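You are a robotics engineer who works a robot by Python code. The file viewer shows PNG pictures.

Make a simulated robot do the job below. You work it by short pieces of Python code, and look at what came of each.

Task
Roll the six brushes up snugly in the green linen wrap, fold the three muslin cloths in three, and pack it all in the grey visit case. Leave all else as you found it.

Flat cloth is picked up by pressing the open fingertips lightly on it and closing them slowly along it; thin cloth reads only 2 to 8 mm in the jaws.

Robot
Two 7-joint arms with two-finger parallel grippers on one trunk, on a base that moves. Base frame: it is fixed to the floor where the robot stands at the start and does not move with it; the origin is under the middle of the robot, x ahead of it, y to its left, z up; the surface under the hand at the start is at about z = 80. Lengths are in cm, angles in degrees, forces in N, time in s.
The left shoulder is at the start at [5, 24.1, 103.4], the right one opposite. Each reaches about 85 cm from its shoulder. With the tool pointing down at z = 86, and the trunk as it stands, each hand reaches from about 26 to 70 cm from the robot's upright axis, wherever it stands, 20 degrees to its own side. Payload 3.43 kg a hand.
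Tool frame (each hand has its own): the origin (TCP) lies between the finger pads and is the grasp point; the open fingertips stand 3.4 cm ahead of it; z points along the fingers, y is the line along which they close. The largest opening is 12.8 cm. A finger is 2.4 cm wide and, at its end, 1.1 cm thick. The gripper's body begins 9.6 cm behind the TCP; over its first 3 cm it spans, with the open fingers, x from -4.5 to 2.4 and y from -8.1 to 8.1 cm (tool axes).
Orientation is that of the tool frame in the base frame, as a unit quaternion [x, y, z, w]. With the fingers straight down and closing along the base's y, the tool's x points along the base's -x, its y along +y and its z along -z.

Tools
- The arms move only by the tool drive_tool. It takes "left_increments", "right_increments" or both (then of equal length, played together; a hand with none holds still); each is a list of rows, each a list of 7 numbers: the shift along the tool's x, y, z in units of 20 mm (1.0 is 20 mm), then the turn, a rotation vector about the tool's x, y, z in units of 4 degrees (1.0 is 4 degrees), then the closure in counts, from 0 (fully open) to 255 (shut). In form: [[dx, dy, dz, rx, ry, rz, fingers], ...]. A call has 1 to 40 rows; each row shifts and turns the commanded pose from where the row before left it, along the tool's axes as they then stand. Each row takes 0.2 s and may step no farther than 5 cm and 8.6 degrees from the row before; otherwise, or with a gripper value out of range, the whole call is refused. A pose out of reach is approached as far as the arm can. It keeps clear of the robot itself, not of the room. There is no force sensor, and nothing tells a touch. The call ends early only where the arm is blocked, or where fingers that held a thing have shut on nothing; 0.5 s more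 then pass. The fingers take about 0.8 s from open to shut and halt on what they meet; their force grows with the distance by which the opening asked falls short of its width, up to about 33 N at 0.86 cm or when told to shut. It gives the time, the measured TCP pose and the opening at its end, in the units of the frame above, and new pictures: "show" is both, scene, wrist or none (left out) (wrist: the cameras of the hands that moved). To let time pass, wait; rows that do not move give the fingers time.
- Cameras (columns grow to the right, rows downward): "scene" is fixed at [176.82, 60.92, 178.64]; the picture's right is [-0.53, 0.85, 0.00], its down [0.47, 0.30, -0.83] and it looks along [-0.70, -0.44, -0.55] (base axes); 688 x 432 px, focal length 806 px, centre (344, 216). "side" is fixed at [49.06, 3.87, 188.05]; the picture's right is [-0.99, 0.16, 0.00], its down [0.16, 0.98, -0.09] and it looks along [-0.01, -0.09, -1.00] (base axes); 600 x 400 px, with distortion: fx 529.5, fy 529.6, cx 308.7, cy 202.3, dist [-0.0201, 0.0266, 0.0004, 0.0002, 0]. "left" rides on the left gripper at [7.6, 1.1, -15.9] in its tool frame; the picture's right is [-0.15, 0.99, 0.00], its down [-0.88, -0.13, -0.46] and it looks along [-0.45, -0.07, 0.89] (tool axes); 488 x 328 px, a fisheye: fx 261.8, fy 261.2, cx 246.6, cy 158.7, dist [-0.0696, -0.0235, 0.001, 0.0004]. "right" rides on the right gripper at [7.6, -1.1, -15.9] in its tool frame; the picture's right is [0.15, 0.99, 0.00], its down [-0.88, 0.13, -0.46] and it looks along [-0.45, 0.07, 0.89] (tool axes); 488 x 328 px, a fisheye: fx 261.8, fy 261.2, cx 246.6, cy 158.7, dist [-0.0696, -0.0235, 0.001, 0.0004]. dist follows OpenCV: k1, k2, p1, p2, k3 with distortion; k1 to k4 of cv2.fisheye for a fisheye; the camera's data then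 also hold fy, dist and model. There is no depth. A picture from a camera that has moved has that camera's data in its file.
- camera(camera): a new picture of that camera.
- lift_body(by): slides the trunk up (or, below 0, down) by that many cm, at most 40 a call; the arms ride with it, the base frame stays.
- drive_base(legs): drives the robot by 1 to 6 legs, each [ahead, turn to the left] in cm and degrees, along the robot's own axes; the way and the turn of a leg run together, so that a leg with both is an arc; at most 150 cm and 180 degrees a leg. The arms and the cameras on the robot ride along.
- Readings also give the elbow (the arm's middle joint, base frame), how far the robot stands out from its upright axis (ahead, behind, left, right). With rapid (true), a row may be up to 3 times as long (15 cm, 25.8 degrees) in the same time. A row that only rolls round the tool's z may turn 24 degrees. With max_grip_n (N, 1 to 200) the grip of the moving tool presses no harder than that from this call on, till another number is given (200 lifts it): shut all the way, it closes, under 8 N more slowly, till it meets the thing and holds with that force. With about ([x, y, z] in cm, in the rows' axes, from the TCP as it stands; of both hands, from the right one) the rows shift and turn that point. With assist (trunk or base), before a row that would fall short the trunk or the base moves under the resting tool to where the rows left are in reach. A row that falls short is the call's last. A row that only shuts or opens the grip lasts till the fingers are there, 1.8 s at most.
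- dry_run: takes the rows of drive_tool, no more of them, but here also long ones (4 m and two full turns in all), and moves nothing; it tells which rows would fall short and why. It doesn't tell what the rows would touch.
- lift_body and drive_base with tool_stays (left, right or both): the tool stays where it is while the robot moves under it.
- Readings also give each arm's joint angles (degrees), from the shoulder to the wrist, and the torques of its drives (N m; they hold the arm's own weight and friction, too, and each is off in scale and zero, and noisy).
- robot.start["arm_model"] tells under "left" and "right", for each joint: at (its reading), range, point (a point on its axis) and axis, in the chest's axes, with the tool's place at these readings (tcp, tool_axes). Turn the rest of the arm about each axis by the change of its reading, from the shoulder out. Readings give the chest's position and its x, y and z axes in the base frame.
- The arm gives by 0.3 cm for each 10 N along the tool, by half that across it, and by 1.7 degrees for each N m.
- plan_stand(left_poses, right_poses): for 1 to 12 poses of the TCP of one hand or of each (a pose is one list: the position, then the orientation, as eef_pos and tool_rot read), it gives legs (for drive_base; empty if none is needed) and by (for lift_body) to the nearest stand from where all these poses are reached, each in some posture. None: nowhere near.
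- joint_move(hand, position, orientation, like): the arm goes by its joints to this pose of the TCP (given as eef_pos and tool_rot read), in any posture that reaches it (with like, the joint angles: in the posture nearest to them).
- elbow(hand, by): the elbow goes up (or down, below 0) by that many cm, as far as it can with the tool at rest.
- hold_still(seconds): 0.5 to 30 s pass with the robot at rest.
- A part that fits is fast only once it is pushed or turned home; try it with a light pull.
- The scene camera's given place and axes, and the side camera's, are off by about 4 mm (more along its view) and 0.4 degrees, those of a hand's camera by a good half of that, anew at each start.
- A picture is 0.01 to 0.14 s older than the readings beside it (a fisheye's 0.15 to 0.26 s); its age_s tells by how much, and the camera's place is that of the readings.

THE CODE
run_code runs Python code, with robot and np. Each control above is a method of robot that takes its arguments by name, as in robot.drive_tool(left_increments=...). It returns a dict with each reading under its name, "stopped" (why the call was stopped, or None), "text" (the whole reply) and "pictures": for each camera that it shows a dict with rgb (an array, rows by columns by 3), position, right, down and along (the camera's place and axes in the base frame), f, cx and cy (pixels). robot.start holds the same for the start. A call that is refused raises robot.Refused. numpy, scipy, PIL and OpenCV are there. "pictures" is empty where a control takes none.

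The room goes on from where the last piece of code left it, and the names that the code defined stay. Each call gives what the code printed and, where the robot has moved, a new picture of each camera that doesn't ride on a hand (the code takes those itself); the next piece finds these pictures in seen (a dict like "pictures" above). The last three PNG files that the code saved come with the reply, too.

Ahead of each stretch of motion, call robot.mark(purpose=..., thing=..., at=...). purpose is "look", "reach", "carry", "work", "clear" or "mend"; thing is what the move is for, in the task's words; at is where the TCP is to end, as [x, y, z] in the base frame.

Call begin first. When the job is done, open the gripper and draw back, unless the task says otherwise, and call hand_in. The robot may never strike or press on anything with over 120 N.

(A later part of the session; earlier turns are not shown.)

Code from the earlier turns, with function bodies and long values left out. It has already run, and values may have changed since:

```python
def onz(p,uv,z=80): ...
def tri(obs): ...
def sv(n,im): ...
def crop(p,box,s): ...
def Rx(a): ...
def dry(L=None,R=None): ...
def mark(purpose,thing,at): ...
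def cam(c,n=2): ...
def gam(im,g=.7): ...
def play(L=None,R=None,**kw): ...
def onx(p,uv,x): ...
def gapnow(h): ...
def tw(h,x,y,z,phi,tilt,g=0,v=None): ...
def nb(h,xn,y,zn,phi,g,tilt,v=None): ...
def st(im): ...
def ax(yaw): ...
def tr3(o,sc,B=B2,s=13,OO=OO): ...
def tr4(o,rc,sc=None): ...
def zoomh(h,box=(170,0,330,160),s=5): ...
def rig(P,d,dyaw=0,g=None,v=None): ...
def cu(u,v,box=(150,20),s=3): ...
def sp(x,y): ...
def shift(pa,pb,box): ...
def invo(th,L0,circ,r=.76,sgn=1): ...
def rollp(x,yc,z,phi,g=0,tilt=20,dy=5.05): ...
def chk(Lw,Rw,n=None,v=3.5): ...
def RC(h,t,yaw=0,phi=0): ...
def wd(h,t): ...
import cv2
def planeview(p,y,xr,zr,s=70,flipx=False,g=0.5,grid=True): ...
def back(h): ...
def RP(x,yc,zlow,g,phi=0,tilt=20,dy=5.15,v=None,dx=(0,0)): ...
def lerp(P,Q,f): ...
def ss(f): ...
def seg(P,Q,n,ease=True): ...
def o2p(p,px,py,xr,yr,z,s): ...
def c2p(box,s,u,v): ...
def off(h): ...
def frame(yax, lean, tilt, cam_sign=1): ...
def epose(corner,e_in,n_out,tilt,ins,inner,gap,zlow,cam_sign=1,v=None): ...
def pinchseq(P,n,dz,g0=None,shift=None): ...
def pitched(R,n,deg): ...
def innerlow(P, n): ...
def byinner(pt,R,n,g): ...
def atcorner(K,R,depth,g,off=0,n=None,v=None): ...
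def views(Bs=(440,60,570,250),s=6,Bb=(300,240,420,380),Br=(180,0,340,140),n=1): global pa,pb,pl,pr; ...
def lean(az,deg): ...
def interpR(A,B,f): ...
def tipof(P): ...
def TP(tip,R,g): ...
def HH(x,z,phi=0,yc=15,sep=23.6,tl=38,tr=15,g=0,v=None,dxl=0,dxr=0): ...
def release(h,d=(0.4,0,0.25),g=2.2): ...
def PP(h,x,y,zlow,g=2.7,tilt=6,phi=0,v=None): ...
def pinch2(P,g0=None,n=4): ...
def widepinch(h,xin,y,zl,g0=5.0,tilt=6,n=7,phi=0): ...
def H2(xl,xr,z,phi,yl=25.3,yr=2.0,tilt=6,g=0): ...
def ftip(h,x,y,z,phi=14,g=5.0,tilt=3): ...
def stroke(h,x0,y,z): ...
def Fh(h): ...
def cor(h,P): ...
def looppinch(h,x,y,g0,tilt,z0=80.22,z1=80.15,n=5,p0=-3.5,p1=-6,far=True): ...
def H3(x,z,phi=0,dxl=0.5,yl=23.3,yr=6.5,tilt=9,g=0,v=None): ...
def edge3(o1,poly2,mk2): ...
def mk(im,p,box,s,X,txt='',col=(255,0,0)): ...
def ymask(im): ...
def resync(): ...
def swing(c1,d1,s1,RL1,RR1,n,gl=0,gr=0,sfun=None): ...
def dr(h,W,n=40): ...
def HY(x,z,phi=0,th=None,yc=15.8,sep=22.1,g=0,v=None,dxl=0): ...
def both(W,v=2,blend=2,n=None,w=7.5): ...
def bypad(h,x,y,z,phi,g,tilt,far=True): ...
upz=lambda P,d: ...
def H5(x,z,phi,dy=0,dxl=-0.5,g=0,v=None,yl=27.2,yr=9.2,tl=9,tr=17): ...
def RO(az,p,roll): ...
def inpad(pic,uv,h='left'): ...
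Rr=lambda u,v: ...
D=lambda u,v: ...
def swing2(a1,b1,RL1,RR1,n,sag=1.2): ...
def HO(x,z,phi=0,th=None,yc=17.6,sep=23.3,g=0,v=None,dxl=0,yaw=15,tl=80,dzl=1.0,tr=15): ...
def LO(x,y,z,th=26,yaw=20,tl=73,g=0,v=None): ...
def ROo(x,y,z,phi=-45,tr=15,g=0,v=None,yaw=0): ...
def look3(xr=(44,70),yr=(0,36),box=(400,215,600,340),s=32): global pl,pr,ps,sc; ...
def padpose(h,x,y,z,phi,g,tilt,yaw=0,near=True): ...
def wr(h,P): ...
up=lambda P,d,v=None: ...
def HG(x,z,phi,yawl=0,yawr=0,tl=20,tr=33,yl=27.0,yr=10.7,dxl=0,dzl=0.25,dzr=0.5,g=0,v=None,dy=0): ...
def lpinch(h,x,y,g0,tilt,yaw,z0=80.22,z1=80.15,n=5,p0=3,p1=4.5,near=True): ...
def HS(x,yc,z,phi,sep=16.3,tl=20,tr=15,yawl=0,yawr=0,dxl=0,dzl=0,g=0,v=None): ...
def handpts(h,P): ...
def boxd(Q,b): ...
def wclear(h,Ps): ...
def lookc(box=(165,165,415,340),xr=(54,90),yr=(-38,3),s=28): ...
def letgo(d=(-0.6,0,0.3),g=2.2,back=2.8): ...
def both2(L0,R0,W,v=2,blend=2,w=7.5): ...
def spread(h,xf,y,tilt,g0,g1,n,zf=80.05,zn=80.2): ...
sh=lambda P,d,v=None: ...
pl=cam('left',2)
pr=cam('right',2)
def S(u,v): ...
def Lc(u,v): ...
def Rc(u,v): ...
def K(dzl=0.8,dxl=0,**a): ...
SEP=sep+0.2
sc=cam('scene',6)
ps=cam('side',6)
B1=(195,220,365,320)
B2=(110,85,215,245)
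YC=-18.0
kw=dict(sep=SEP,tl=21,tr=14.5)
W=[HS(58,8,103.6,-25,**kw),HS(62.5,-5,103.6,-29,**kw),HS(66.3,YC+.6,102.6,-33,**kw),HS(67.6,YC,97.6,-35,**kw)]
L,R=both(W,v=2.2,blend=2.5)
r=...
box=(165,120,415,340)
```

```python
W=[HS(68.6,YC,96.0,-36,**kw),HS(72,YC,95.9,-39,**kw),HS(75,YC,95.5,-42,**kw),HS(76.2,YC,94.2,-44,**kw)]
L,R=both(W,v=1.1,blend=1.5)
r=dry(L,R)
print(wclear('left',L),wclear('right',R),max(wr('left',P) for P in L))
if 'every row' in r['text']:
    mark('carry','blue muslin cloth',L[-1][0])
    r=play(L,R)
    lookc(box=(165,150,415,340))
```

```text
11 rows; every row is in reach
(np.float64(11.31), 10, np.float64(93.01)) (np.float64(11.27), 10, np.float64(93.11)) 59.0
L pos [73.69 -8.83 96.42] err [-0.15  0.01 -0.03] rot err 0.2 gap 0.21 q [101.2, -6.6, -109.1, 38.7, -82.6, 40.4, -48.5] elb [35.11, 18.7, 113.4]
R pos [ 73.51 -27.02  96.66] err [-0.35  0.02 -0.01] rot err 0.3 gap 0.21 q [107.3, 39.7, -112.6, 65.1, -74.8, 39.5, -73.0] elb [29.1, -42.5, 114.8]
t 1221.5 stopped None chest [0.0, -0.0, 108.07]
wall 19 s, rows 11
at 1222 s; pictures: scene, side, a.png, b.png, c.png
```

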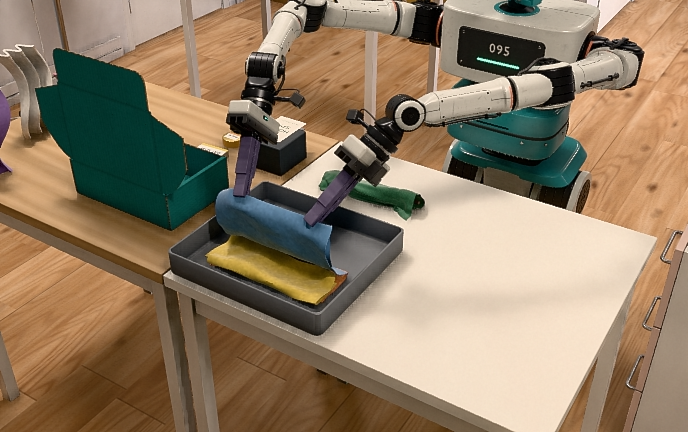

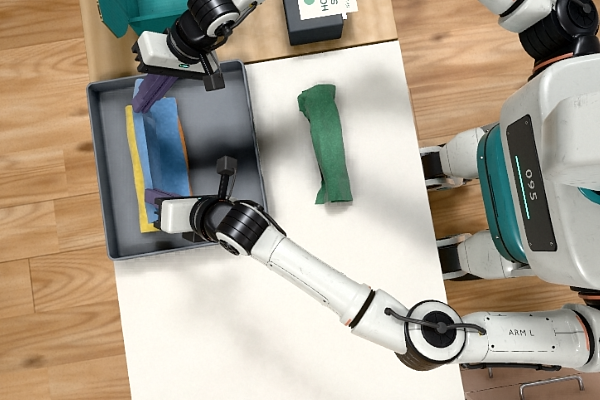

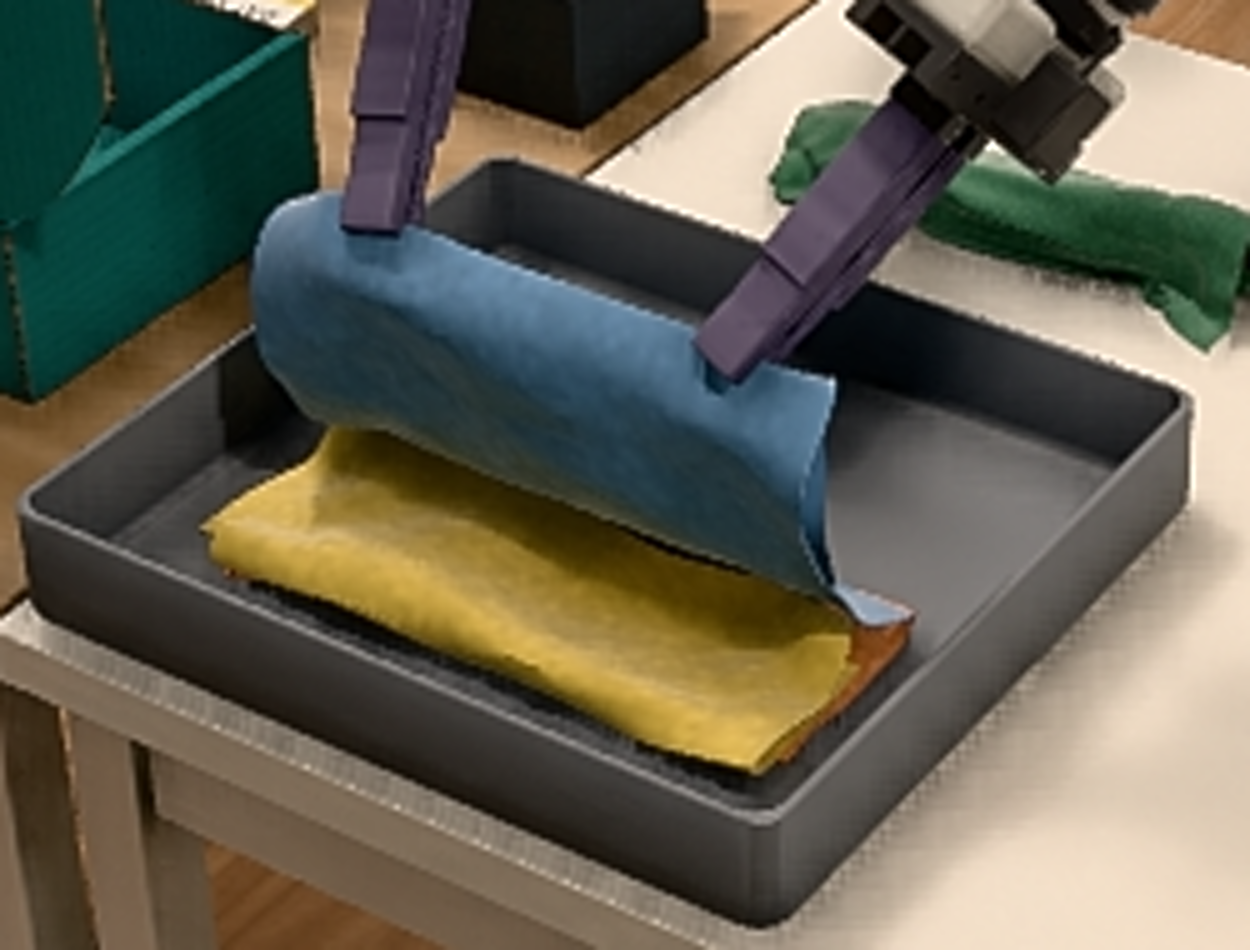

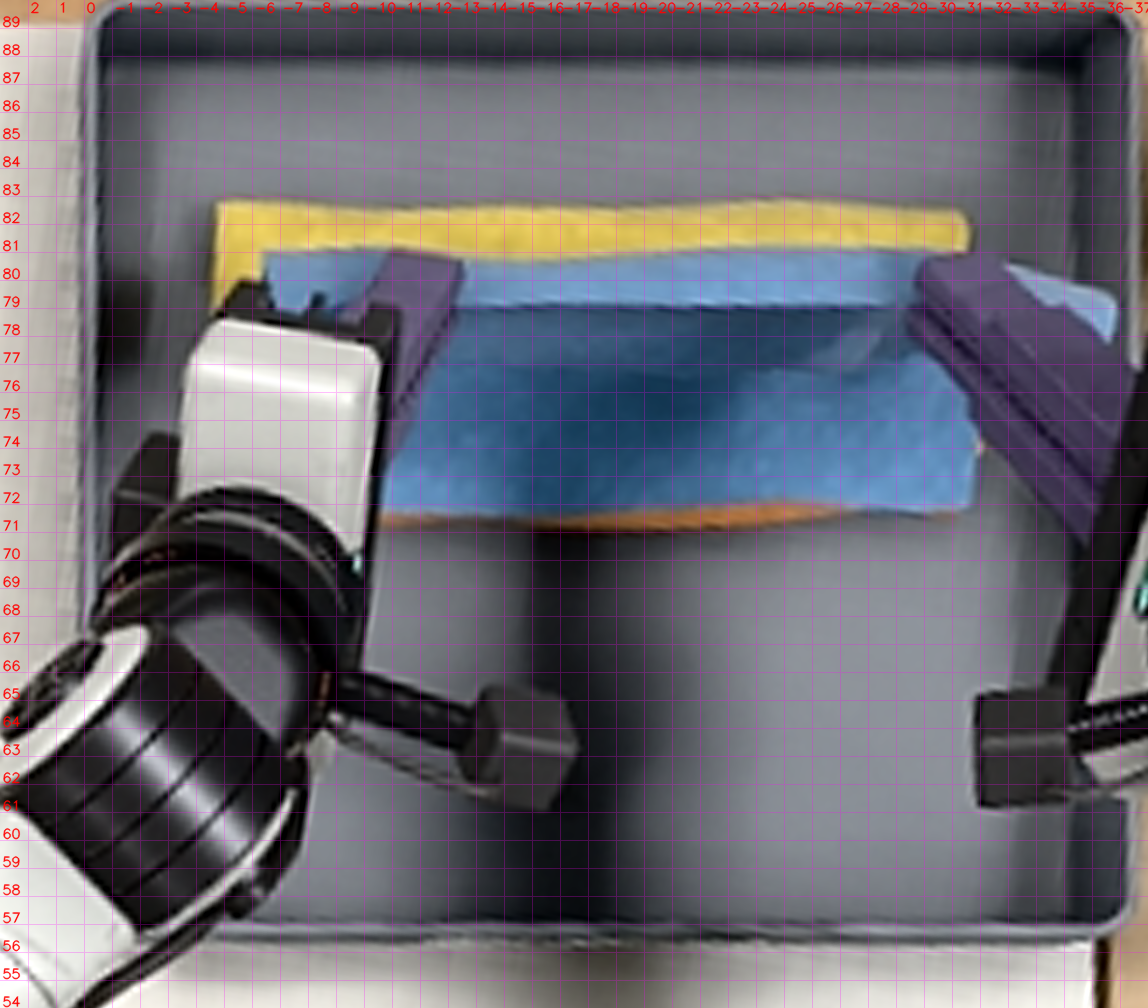

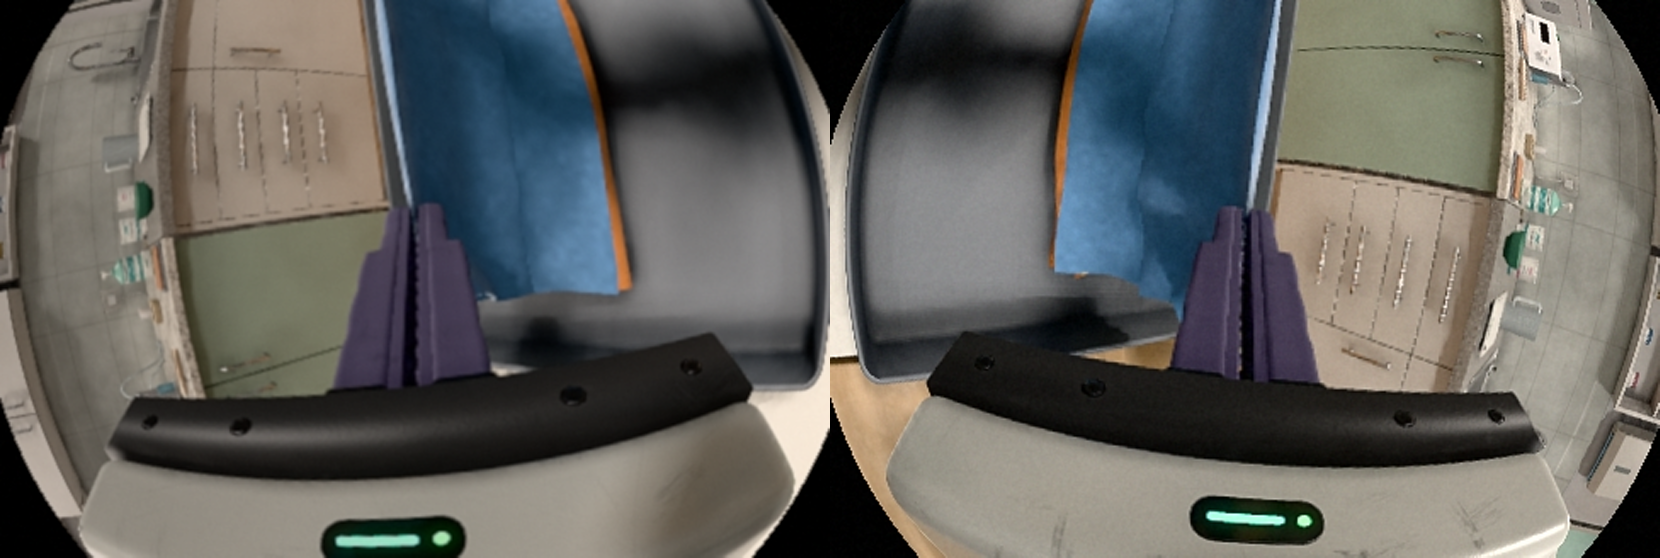

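```python
W=[HS(77.9,YC,94.0,-47,yawl=1,**kw),HS(78.5,YC,92.2,-48.5,yawl=2,**kw),HS(78.5,YC,90.7,-49,yawl=2,**kw),HS(77.0,YC,89.6,-47.5,yawl=1.5,**kw)]
L,R=both(W,v=0.9,blend=1.2)
r=dry(L,R)
print(wclear('left',L),wclear('right',R),max(wr('left',P) for P in L))
if 'every row' in r['text']:
    mark('work','blue muslin cloth',L[-1][0])
    r=play(L,R)
    lookc(box=(165,170,415,340))
```

```text
9 rows; every row is in reach
(np.float64(7.49), 8, np.float64(88.38)) (np.float64(8.31), 8, np.float64(88.47)) 59.7
L pos [74.28 -8.91 91.67] err [-0.19 -0.   -0.04] rot err 0.3 gap 0.21 q [98.0, -7.0, -115.8, 41.5, -90.8, 32.3, -37.5] elb [35.4, 18.5, 111.5]
R pos [ 74.15 -27.02  91.88] err [-0.37  0.02 -0.04] rot err 0.4 gap 0.21 q [103.6, 40.1, -116.9, 67.4, -79.1, 28.5, -69.3] elb [29.4, -42.7, 113.0]
t 1224.0 stopped None chest [0.0, -0.0, 108.08]
wall 16 s, rows 9
at 1224 s; pictures: scene, side, a.png, b.png, c.png
```

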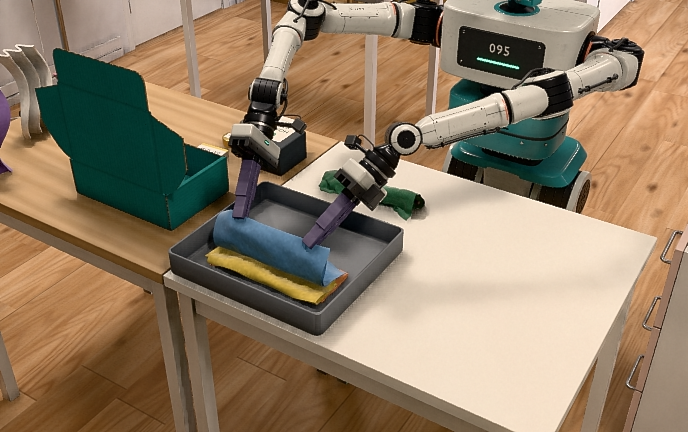

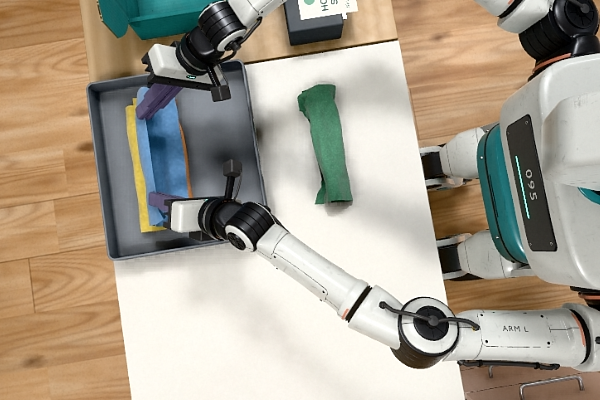

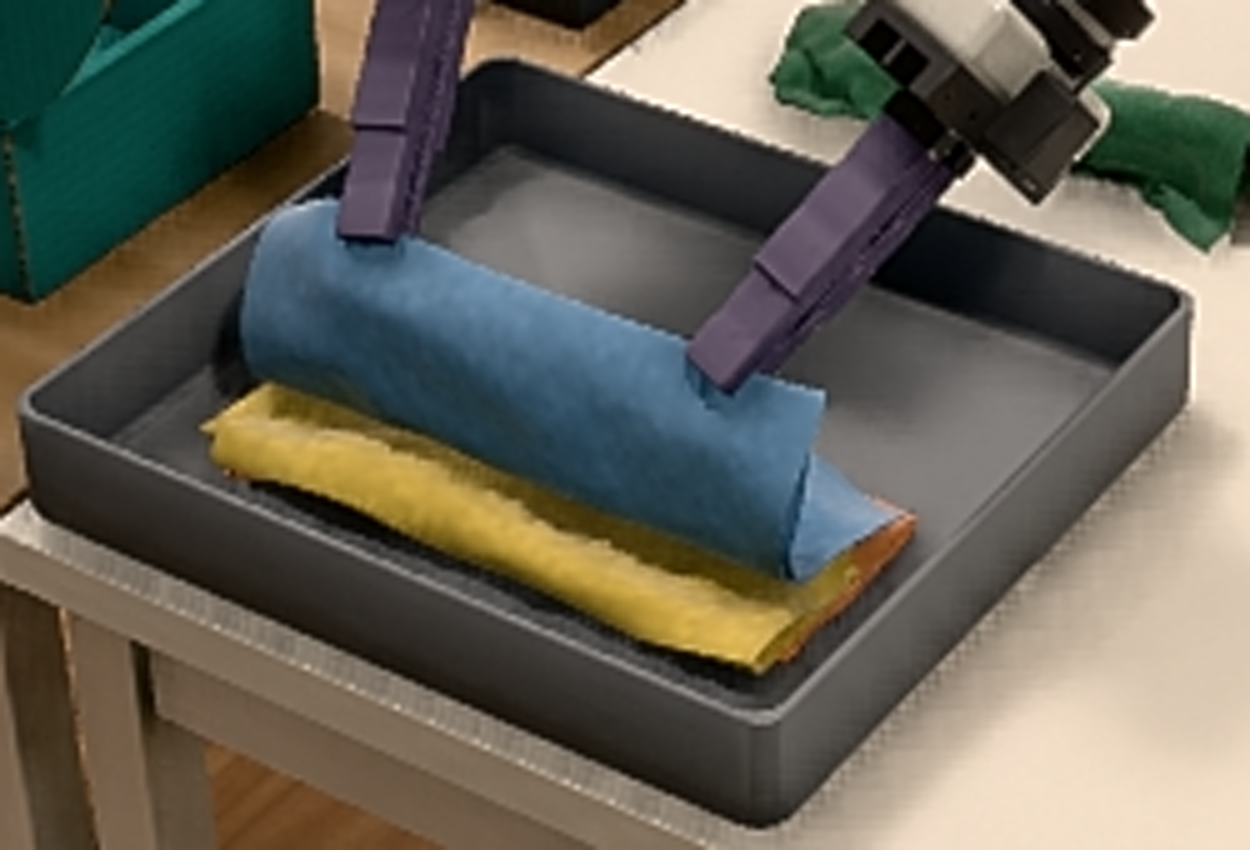

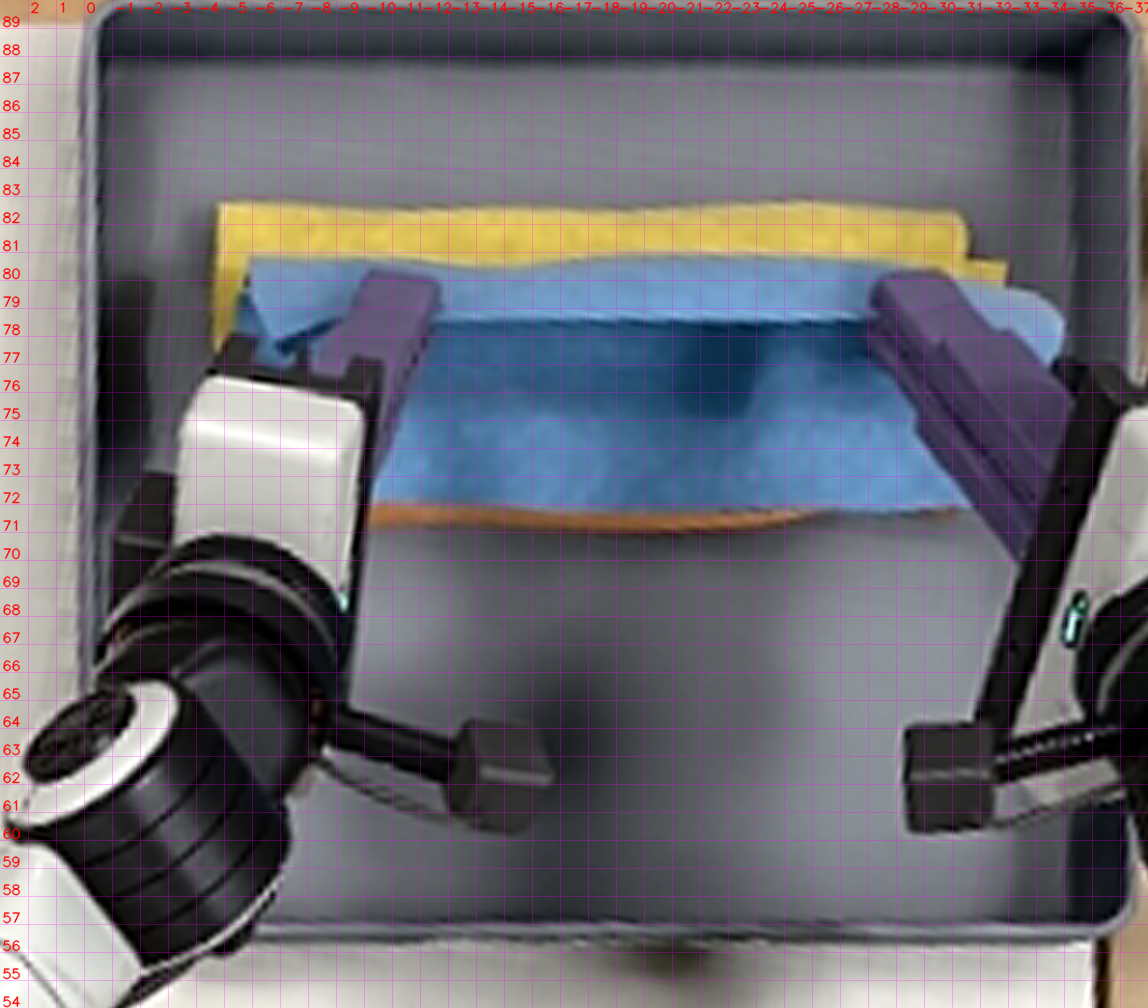

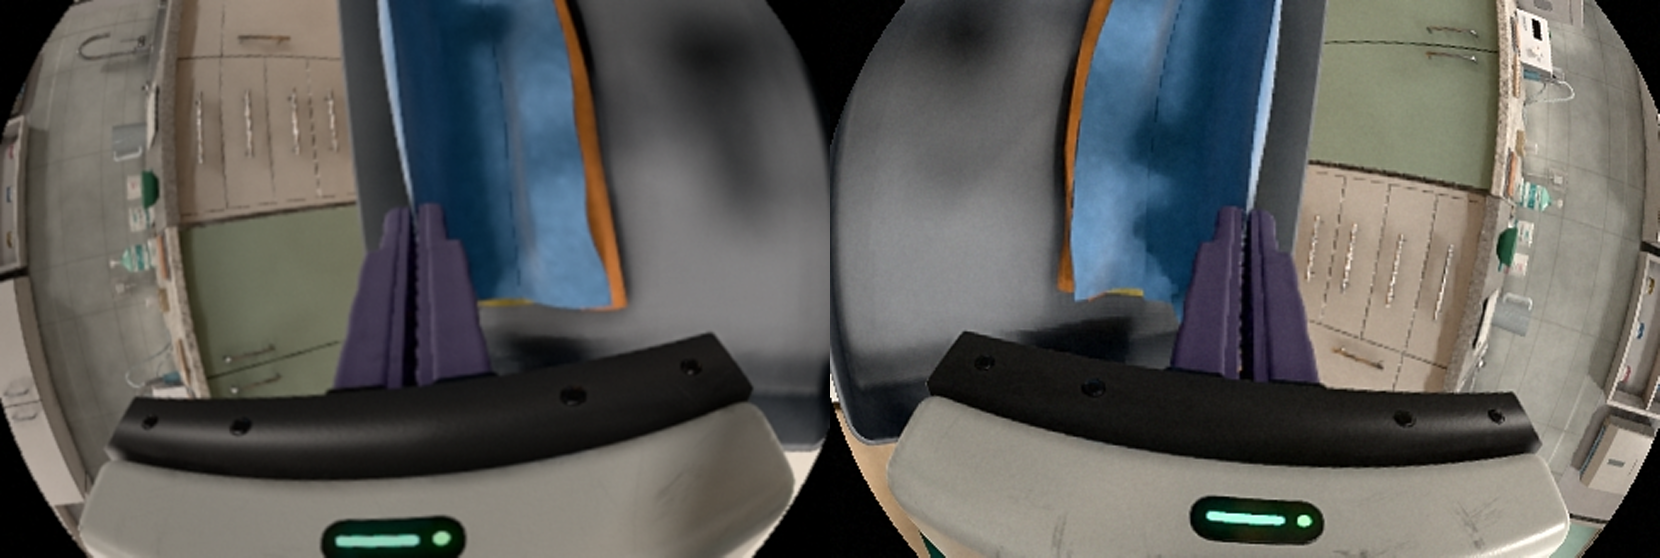

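```python
def enh(im,k=1.0):
    g=im.astype(float); lo,hi=np.percentile(g,1),np.percentile(g,99); return (np.clip((g-lo)/(hi-lo),0,1)**0.7*255).astype(np.uint8)
pl=cam('left',5); pr=cam('right',5); sc=cam('scene',5)
sv('b.png',np.hstack([cv2.resize(enh(pl['rgb'][0:200,220:380]),None,fx=4.5,fy=4.5,interpolation=cv2.INTER_CUBIC),cv2.resize(enh(pr['rgb'][0:200,120:280]),None,fx=4.5,fy=4.5,interpolation=cv2.INTER_CUBIC)]))
sv('a.png',enh(crop(sc,(295,235,360,310),14)))
for uv in [(492/1.7,40/1.7),(505/1.7,140/1.7),(520/1.7,270/1.7)]:
    print('L',[np.round(onz(pl,uv,z),1) for z in (83,83.6)])
for uv in [((1168-830)/1.7,20/1.7),((1155-830)/1.7,120/1.7),((1143-830)/1.7,240/1.7)]:
    print('R',[np.round(onz(pr,uv,z),1) for z in (83,83.6)])
```

```text
L [array([ 75.6, -20.4,  83. ]), array([ 75.2, -20.1,  83.6])]
L [array([ 76. , -14.2,  83. ]), array([ 75.6, -14.1,  83.6])]
L [array([76.2, -6.8, 83. ]), array([75.7, -6.9, 83.6])]
R [array([ 75.4, -14.7,  83. ]), array([ 74.9, -15. ,  83.6])]
R [array([ 75.7, -21. ,  83. ]), array([ 75.3, -21.1,  83.6])]
R [array([ 75.9, -28. ,  83. ]), array([ 75.4, -27.8,  83.6])]
at 1224 s; pictures: b.png, a.png
```

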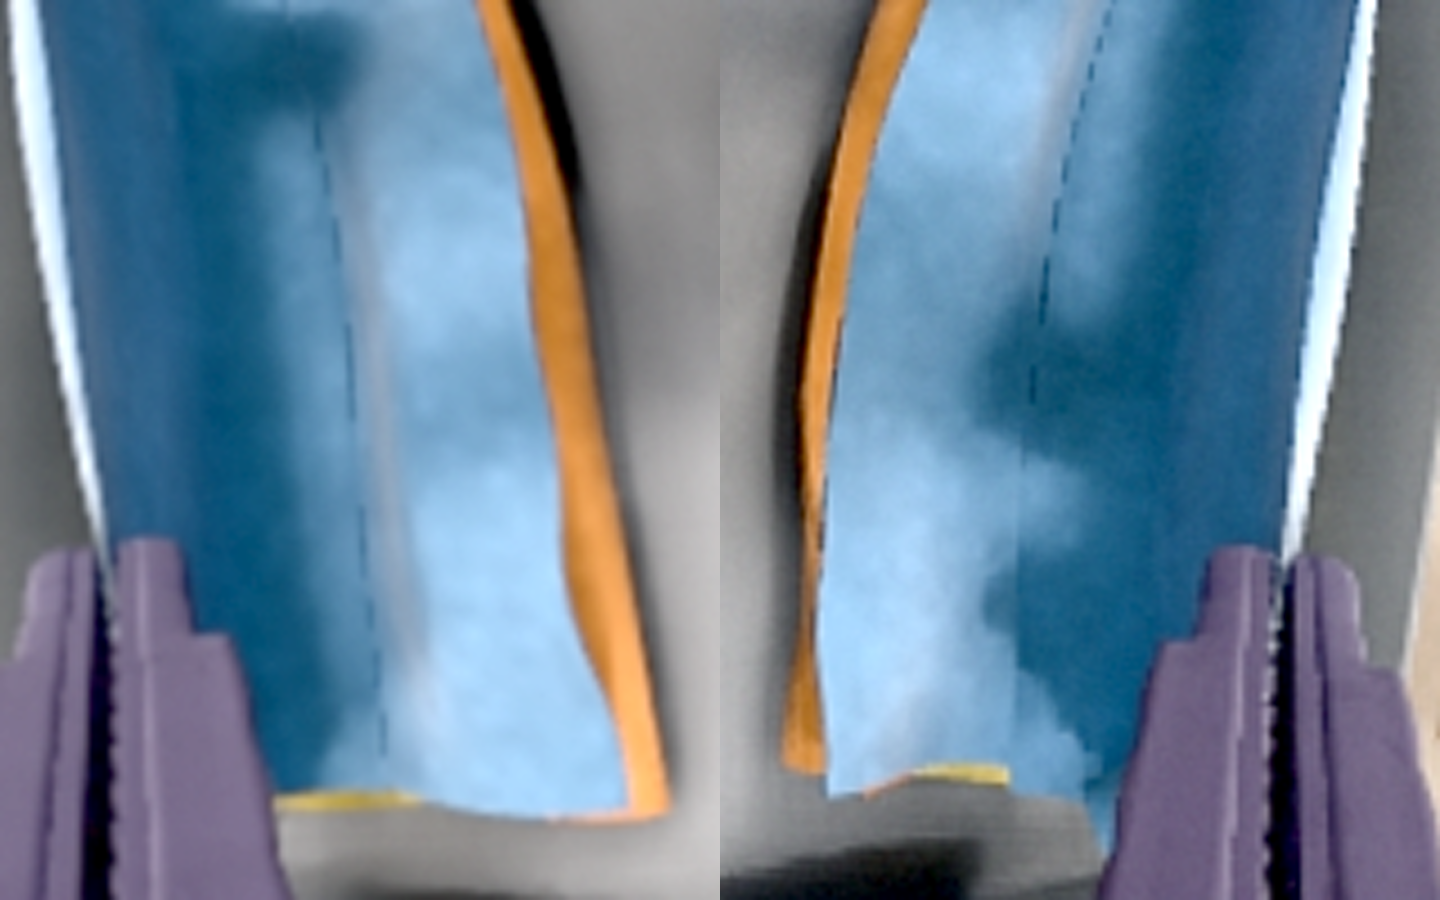

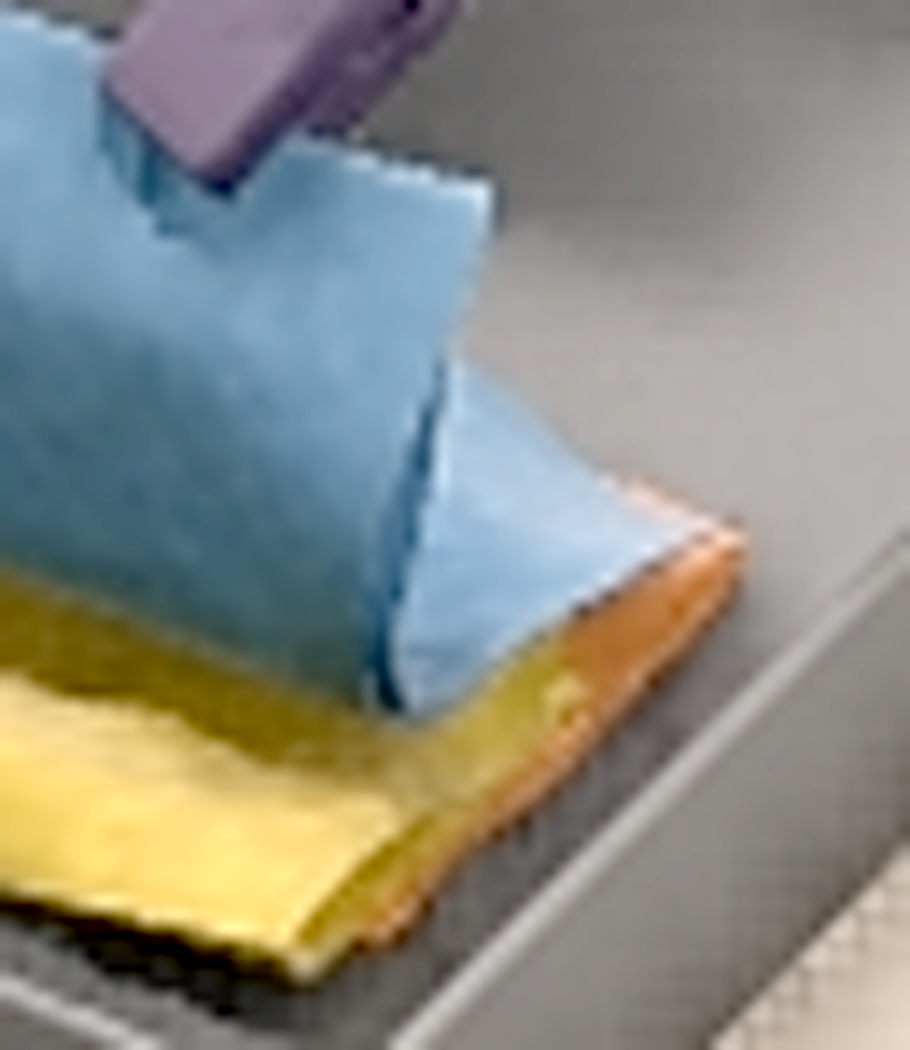

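```python
W=[HS(75,YC,90.0,-41,yawl=0.5,**kw),HS(73,YC,89.2,-37,**kw),HS(71.5,YC,87.4,-37,**kw),HS(70.8,YC,86.2,-39,**kw)]
L,R=both(W,v=1.0,blend=1.2)
r=dry(L,R)
print(wclear('left',L),wclear('right',R),max(wr('left',P) for P in L))
if 'every row' in r['text']:
    mark('work','blue muslin cloth',L[-1][0])
    r=play(L,R)
    lookc(box=(165,170,415,340))
    sv('c.png',np.hstack([cv2.resize(enh(pl['rgb'][0:220,200:360]),None,fx=4.5,fy=4.5,interpolation=cv2.INTER_CUBIC),cv2.resize(enh(pr['rgb'][0:220,140:300]),None,fx=4.5,fy=4.5,interpolation=cv2.INTER_CUBIC)]))
```

```text
9 rows; every row is in reach
(np.float64(5.73), 8, np.float64(85.07)) (np.float64(6.17), 8, np.float64(85.17)) 58.6
L pos [68.46 -8.78 88.67] err [-0.18  0.06  0.03] rot err 0.5 gap 0.21 q [101.6, -1.4, -117.4, 57.3, -88.8, 35.3, -30.1] elb [35.5, 21.6, 113.3]
R pos [ 68.35 -26.95  88.79] err [-0.33  0.09 -0.07] rot err 0.4 gap 0.21 q [107.5, 44.9, -121.3, 78.4, -80.0, 33.9, -63.0] elb [27.4, -44.8, 114.0]
t 1226.1 stopped None chest [-0.0, -0.0, 107.98]
wall 12 s, rows 9
at 1226 s; pictures: scene, side, a.png, b.png, c.png
```

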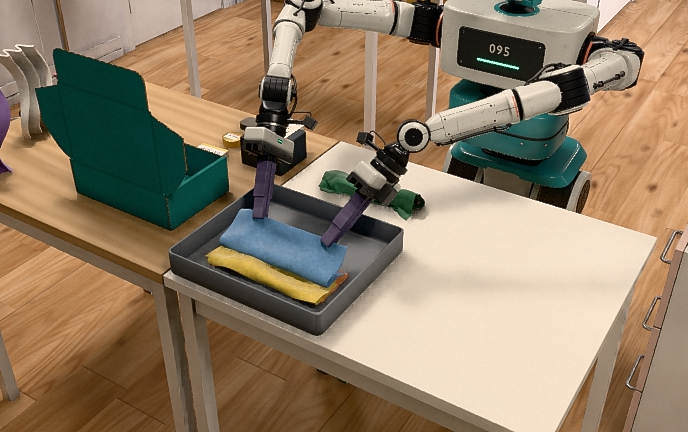

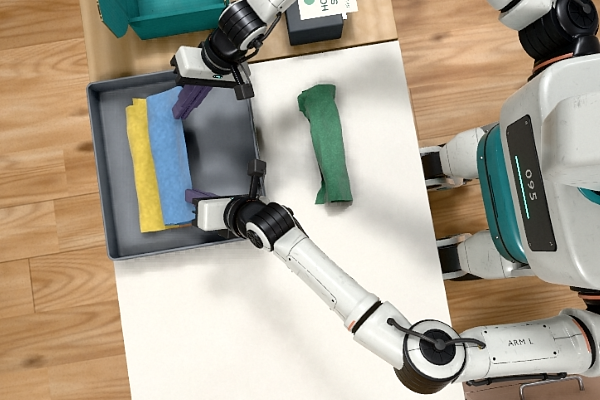

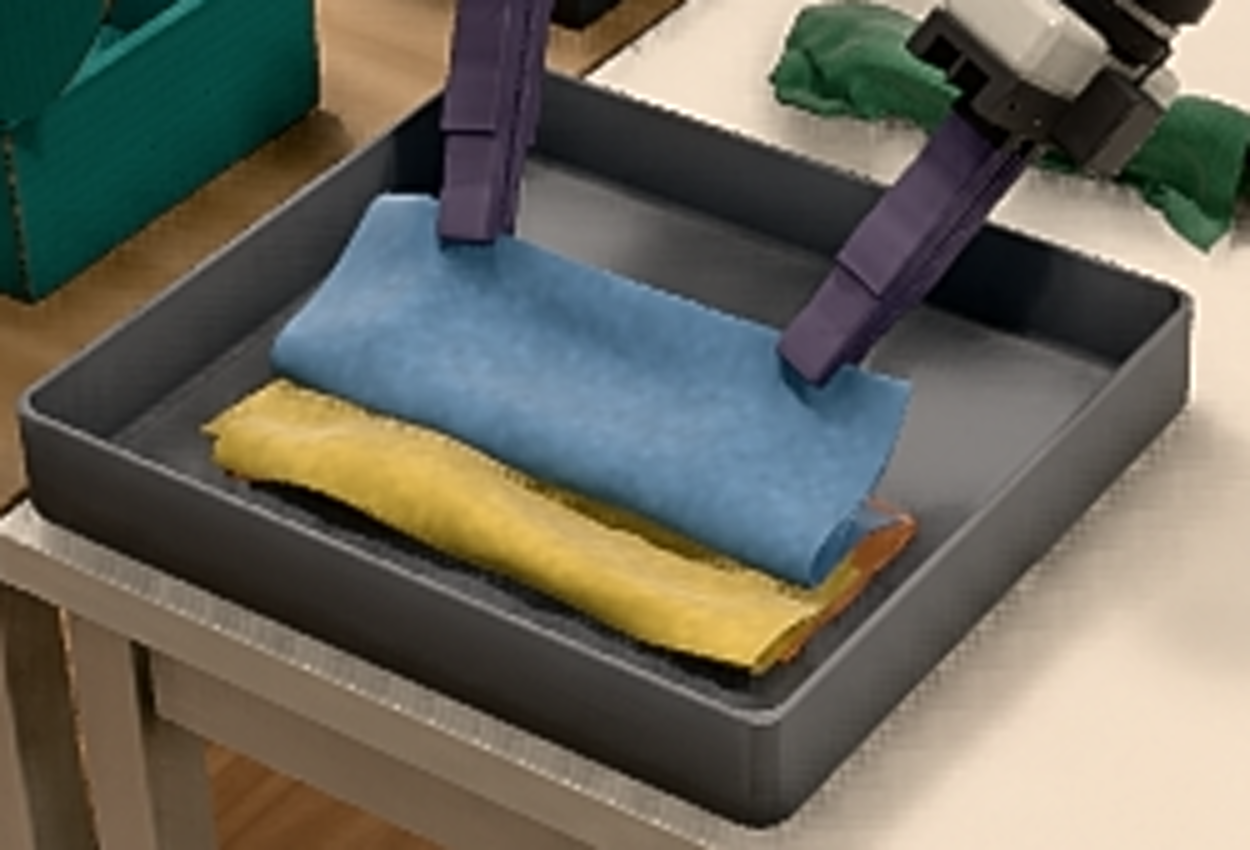

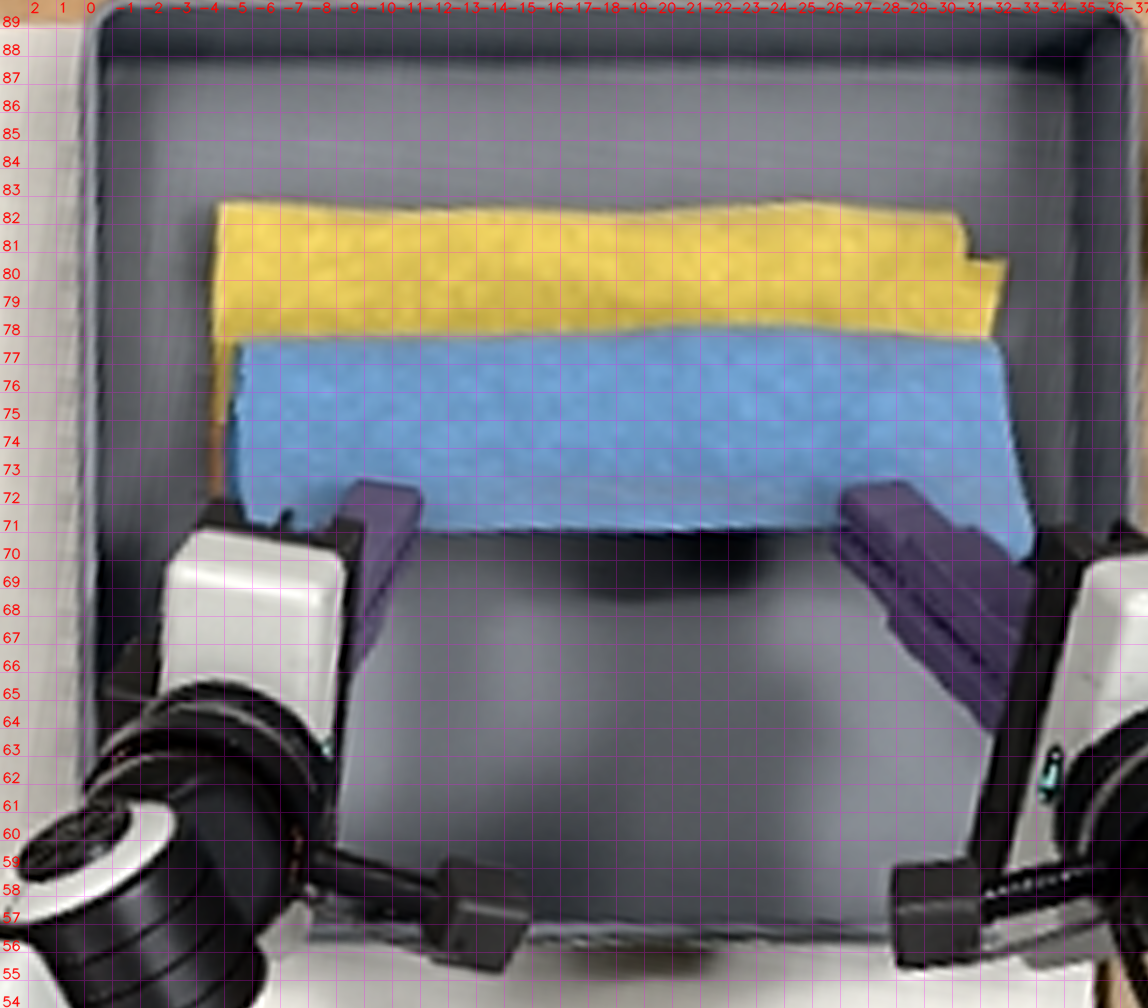

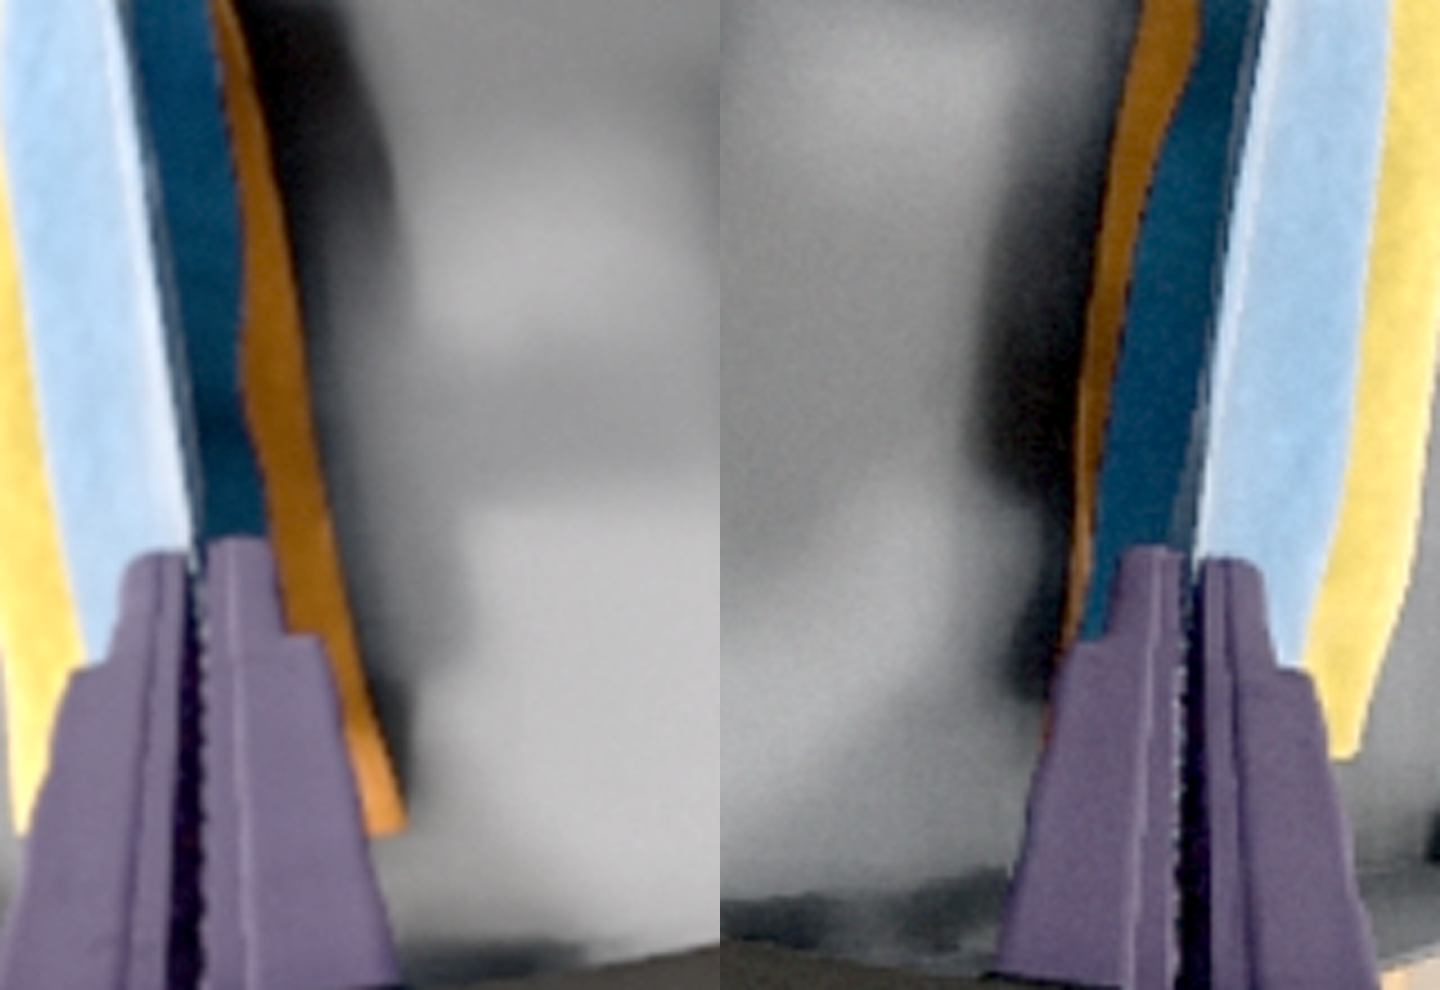

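```python
sc=cam('scene',8)
sv('a.png',enh(crop(sc,(305,235,360,300),16)))
```

```text
at 1226 s; pictures: a.png
```

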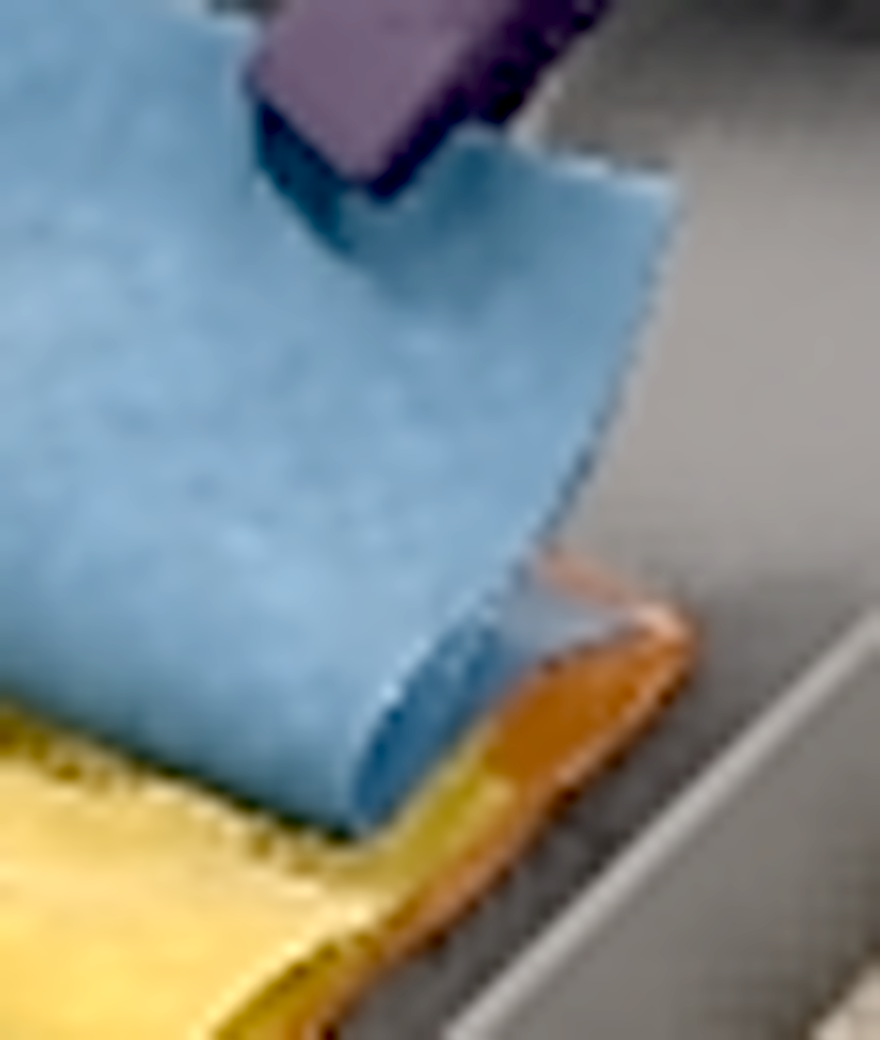

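```python
W=[HS(70.7,YC,85.0,-42,**kw),HS(70.9,YC,83.9,-45,**kw)]
L,R=both(W,v=0.8,blend=1)
r=dry(L,R)
print(wclear('left',L),wclear('right',R),max(wr('left',P) for P in L))
if 'every row' in r['text']:
    mark('work','blue muslin cloth',L[-1][0])
    r=play(L,R)
    L,R,w0=letgo(d=(-0.6,0,0.45),g=2.0,back=2.6)
    W=[w0,HS(66.5,YC,88.6,-42,g=2.0,v=1.5,**kw)]
    L2,R2=both2(L[-1],R[-1],W,v=1.2,blend=1)
    L+=L2;R+=R2
    r=dry(L,R); print(wclear('left',L),wclear('right',R))
    if 'every row' in r['text']:
        mark('clear','blue muslin cloth',L[-1][0])
        r=play(L,R)
    lookc(box=(165,150,440,340))
```

```text
5 rows; every row is in reach
(np.float64(2.31), 4, np.float64(82.7)) (np.float64(2.54), 4, np.float64(82.79)) 55.3
L pos [68.3  -8.78 86.13] err [-0.2   0.06  0.02] rot err 0.3 gap 0.21 q [101.9, -1.9, -125.1, 63.4, -107.1, 27.5, -9.5] elb [35.5, 21.5, 113.3]
R pos [ 68.12 -26.95  86.34] err [-0.4   0.09  0.01] rot err 0.3 gap 0.21 q [104.6, 47.5, -123.0, 83.8, -96.6, 24.2, -50.3] elb [26.7, -45.8, 112.5]
t 1227.9 stopped None chest [-0.01, 0.01, 108.02]
wall 8 s, rows 5
10 rows; every row is in reach
(np.float64(2.33), 0, np.float64(82.41)) (np.float64(2.62), 0, np.float64(82.51))
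L pos [64.07 -8.75 90.95] err [-0.15  0.09  0.02] rot err 0.4 gap 2.02 q [111.1, 2.0, -122.7, 75.7, -102.0, 33.0, -7.5] elb [34.3, 23.5, 118.1]
R pos [ 63.89 -27.01  91.14] err [-0.36  0.03 -0.01] rot err 0.3 gap 1.99 q [113.1, 53.9, -121.9, 94.2, -94.5, 34.4, -49.8] elb [23.5, -48.2, 114.6]
t 1230.5 stopped None chest [0.0, 0.0, 107.92]
wall 10 s, rows 10
at 1230 s; pictures: scene, side, a.png, b.png, c.png
```

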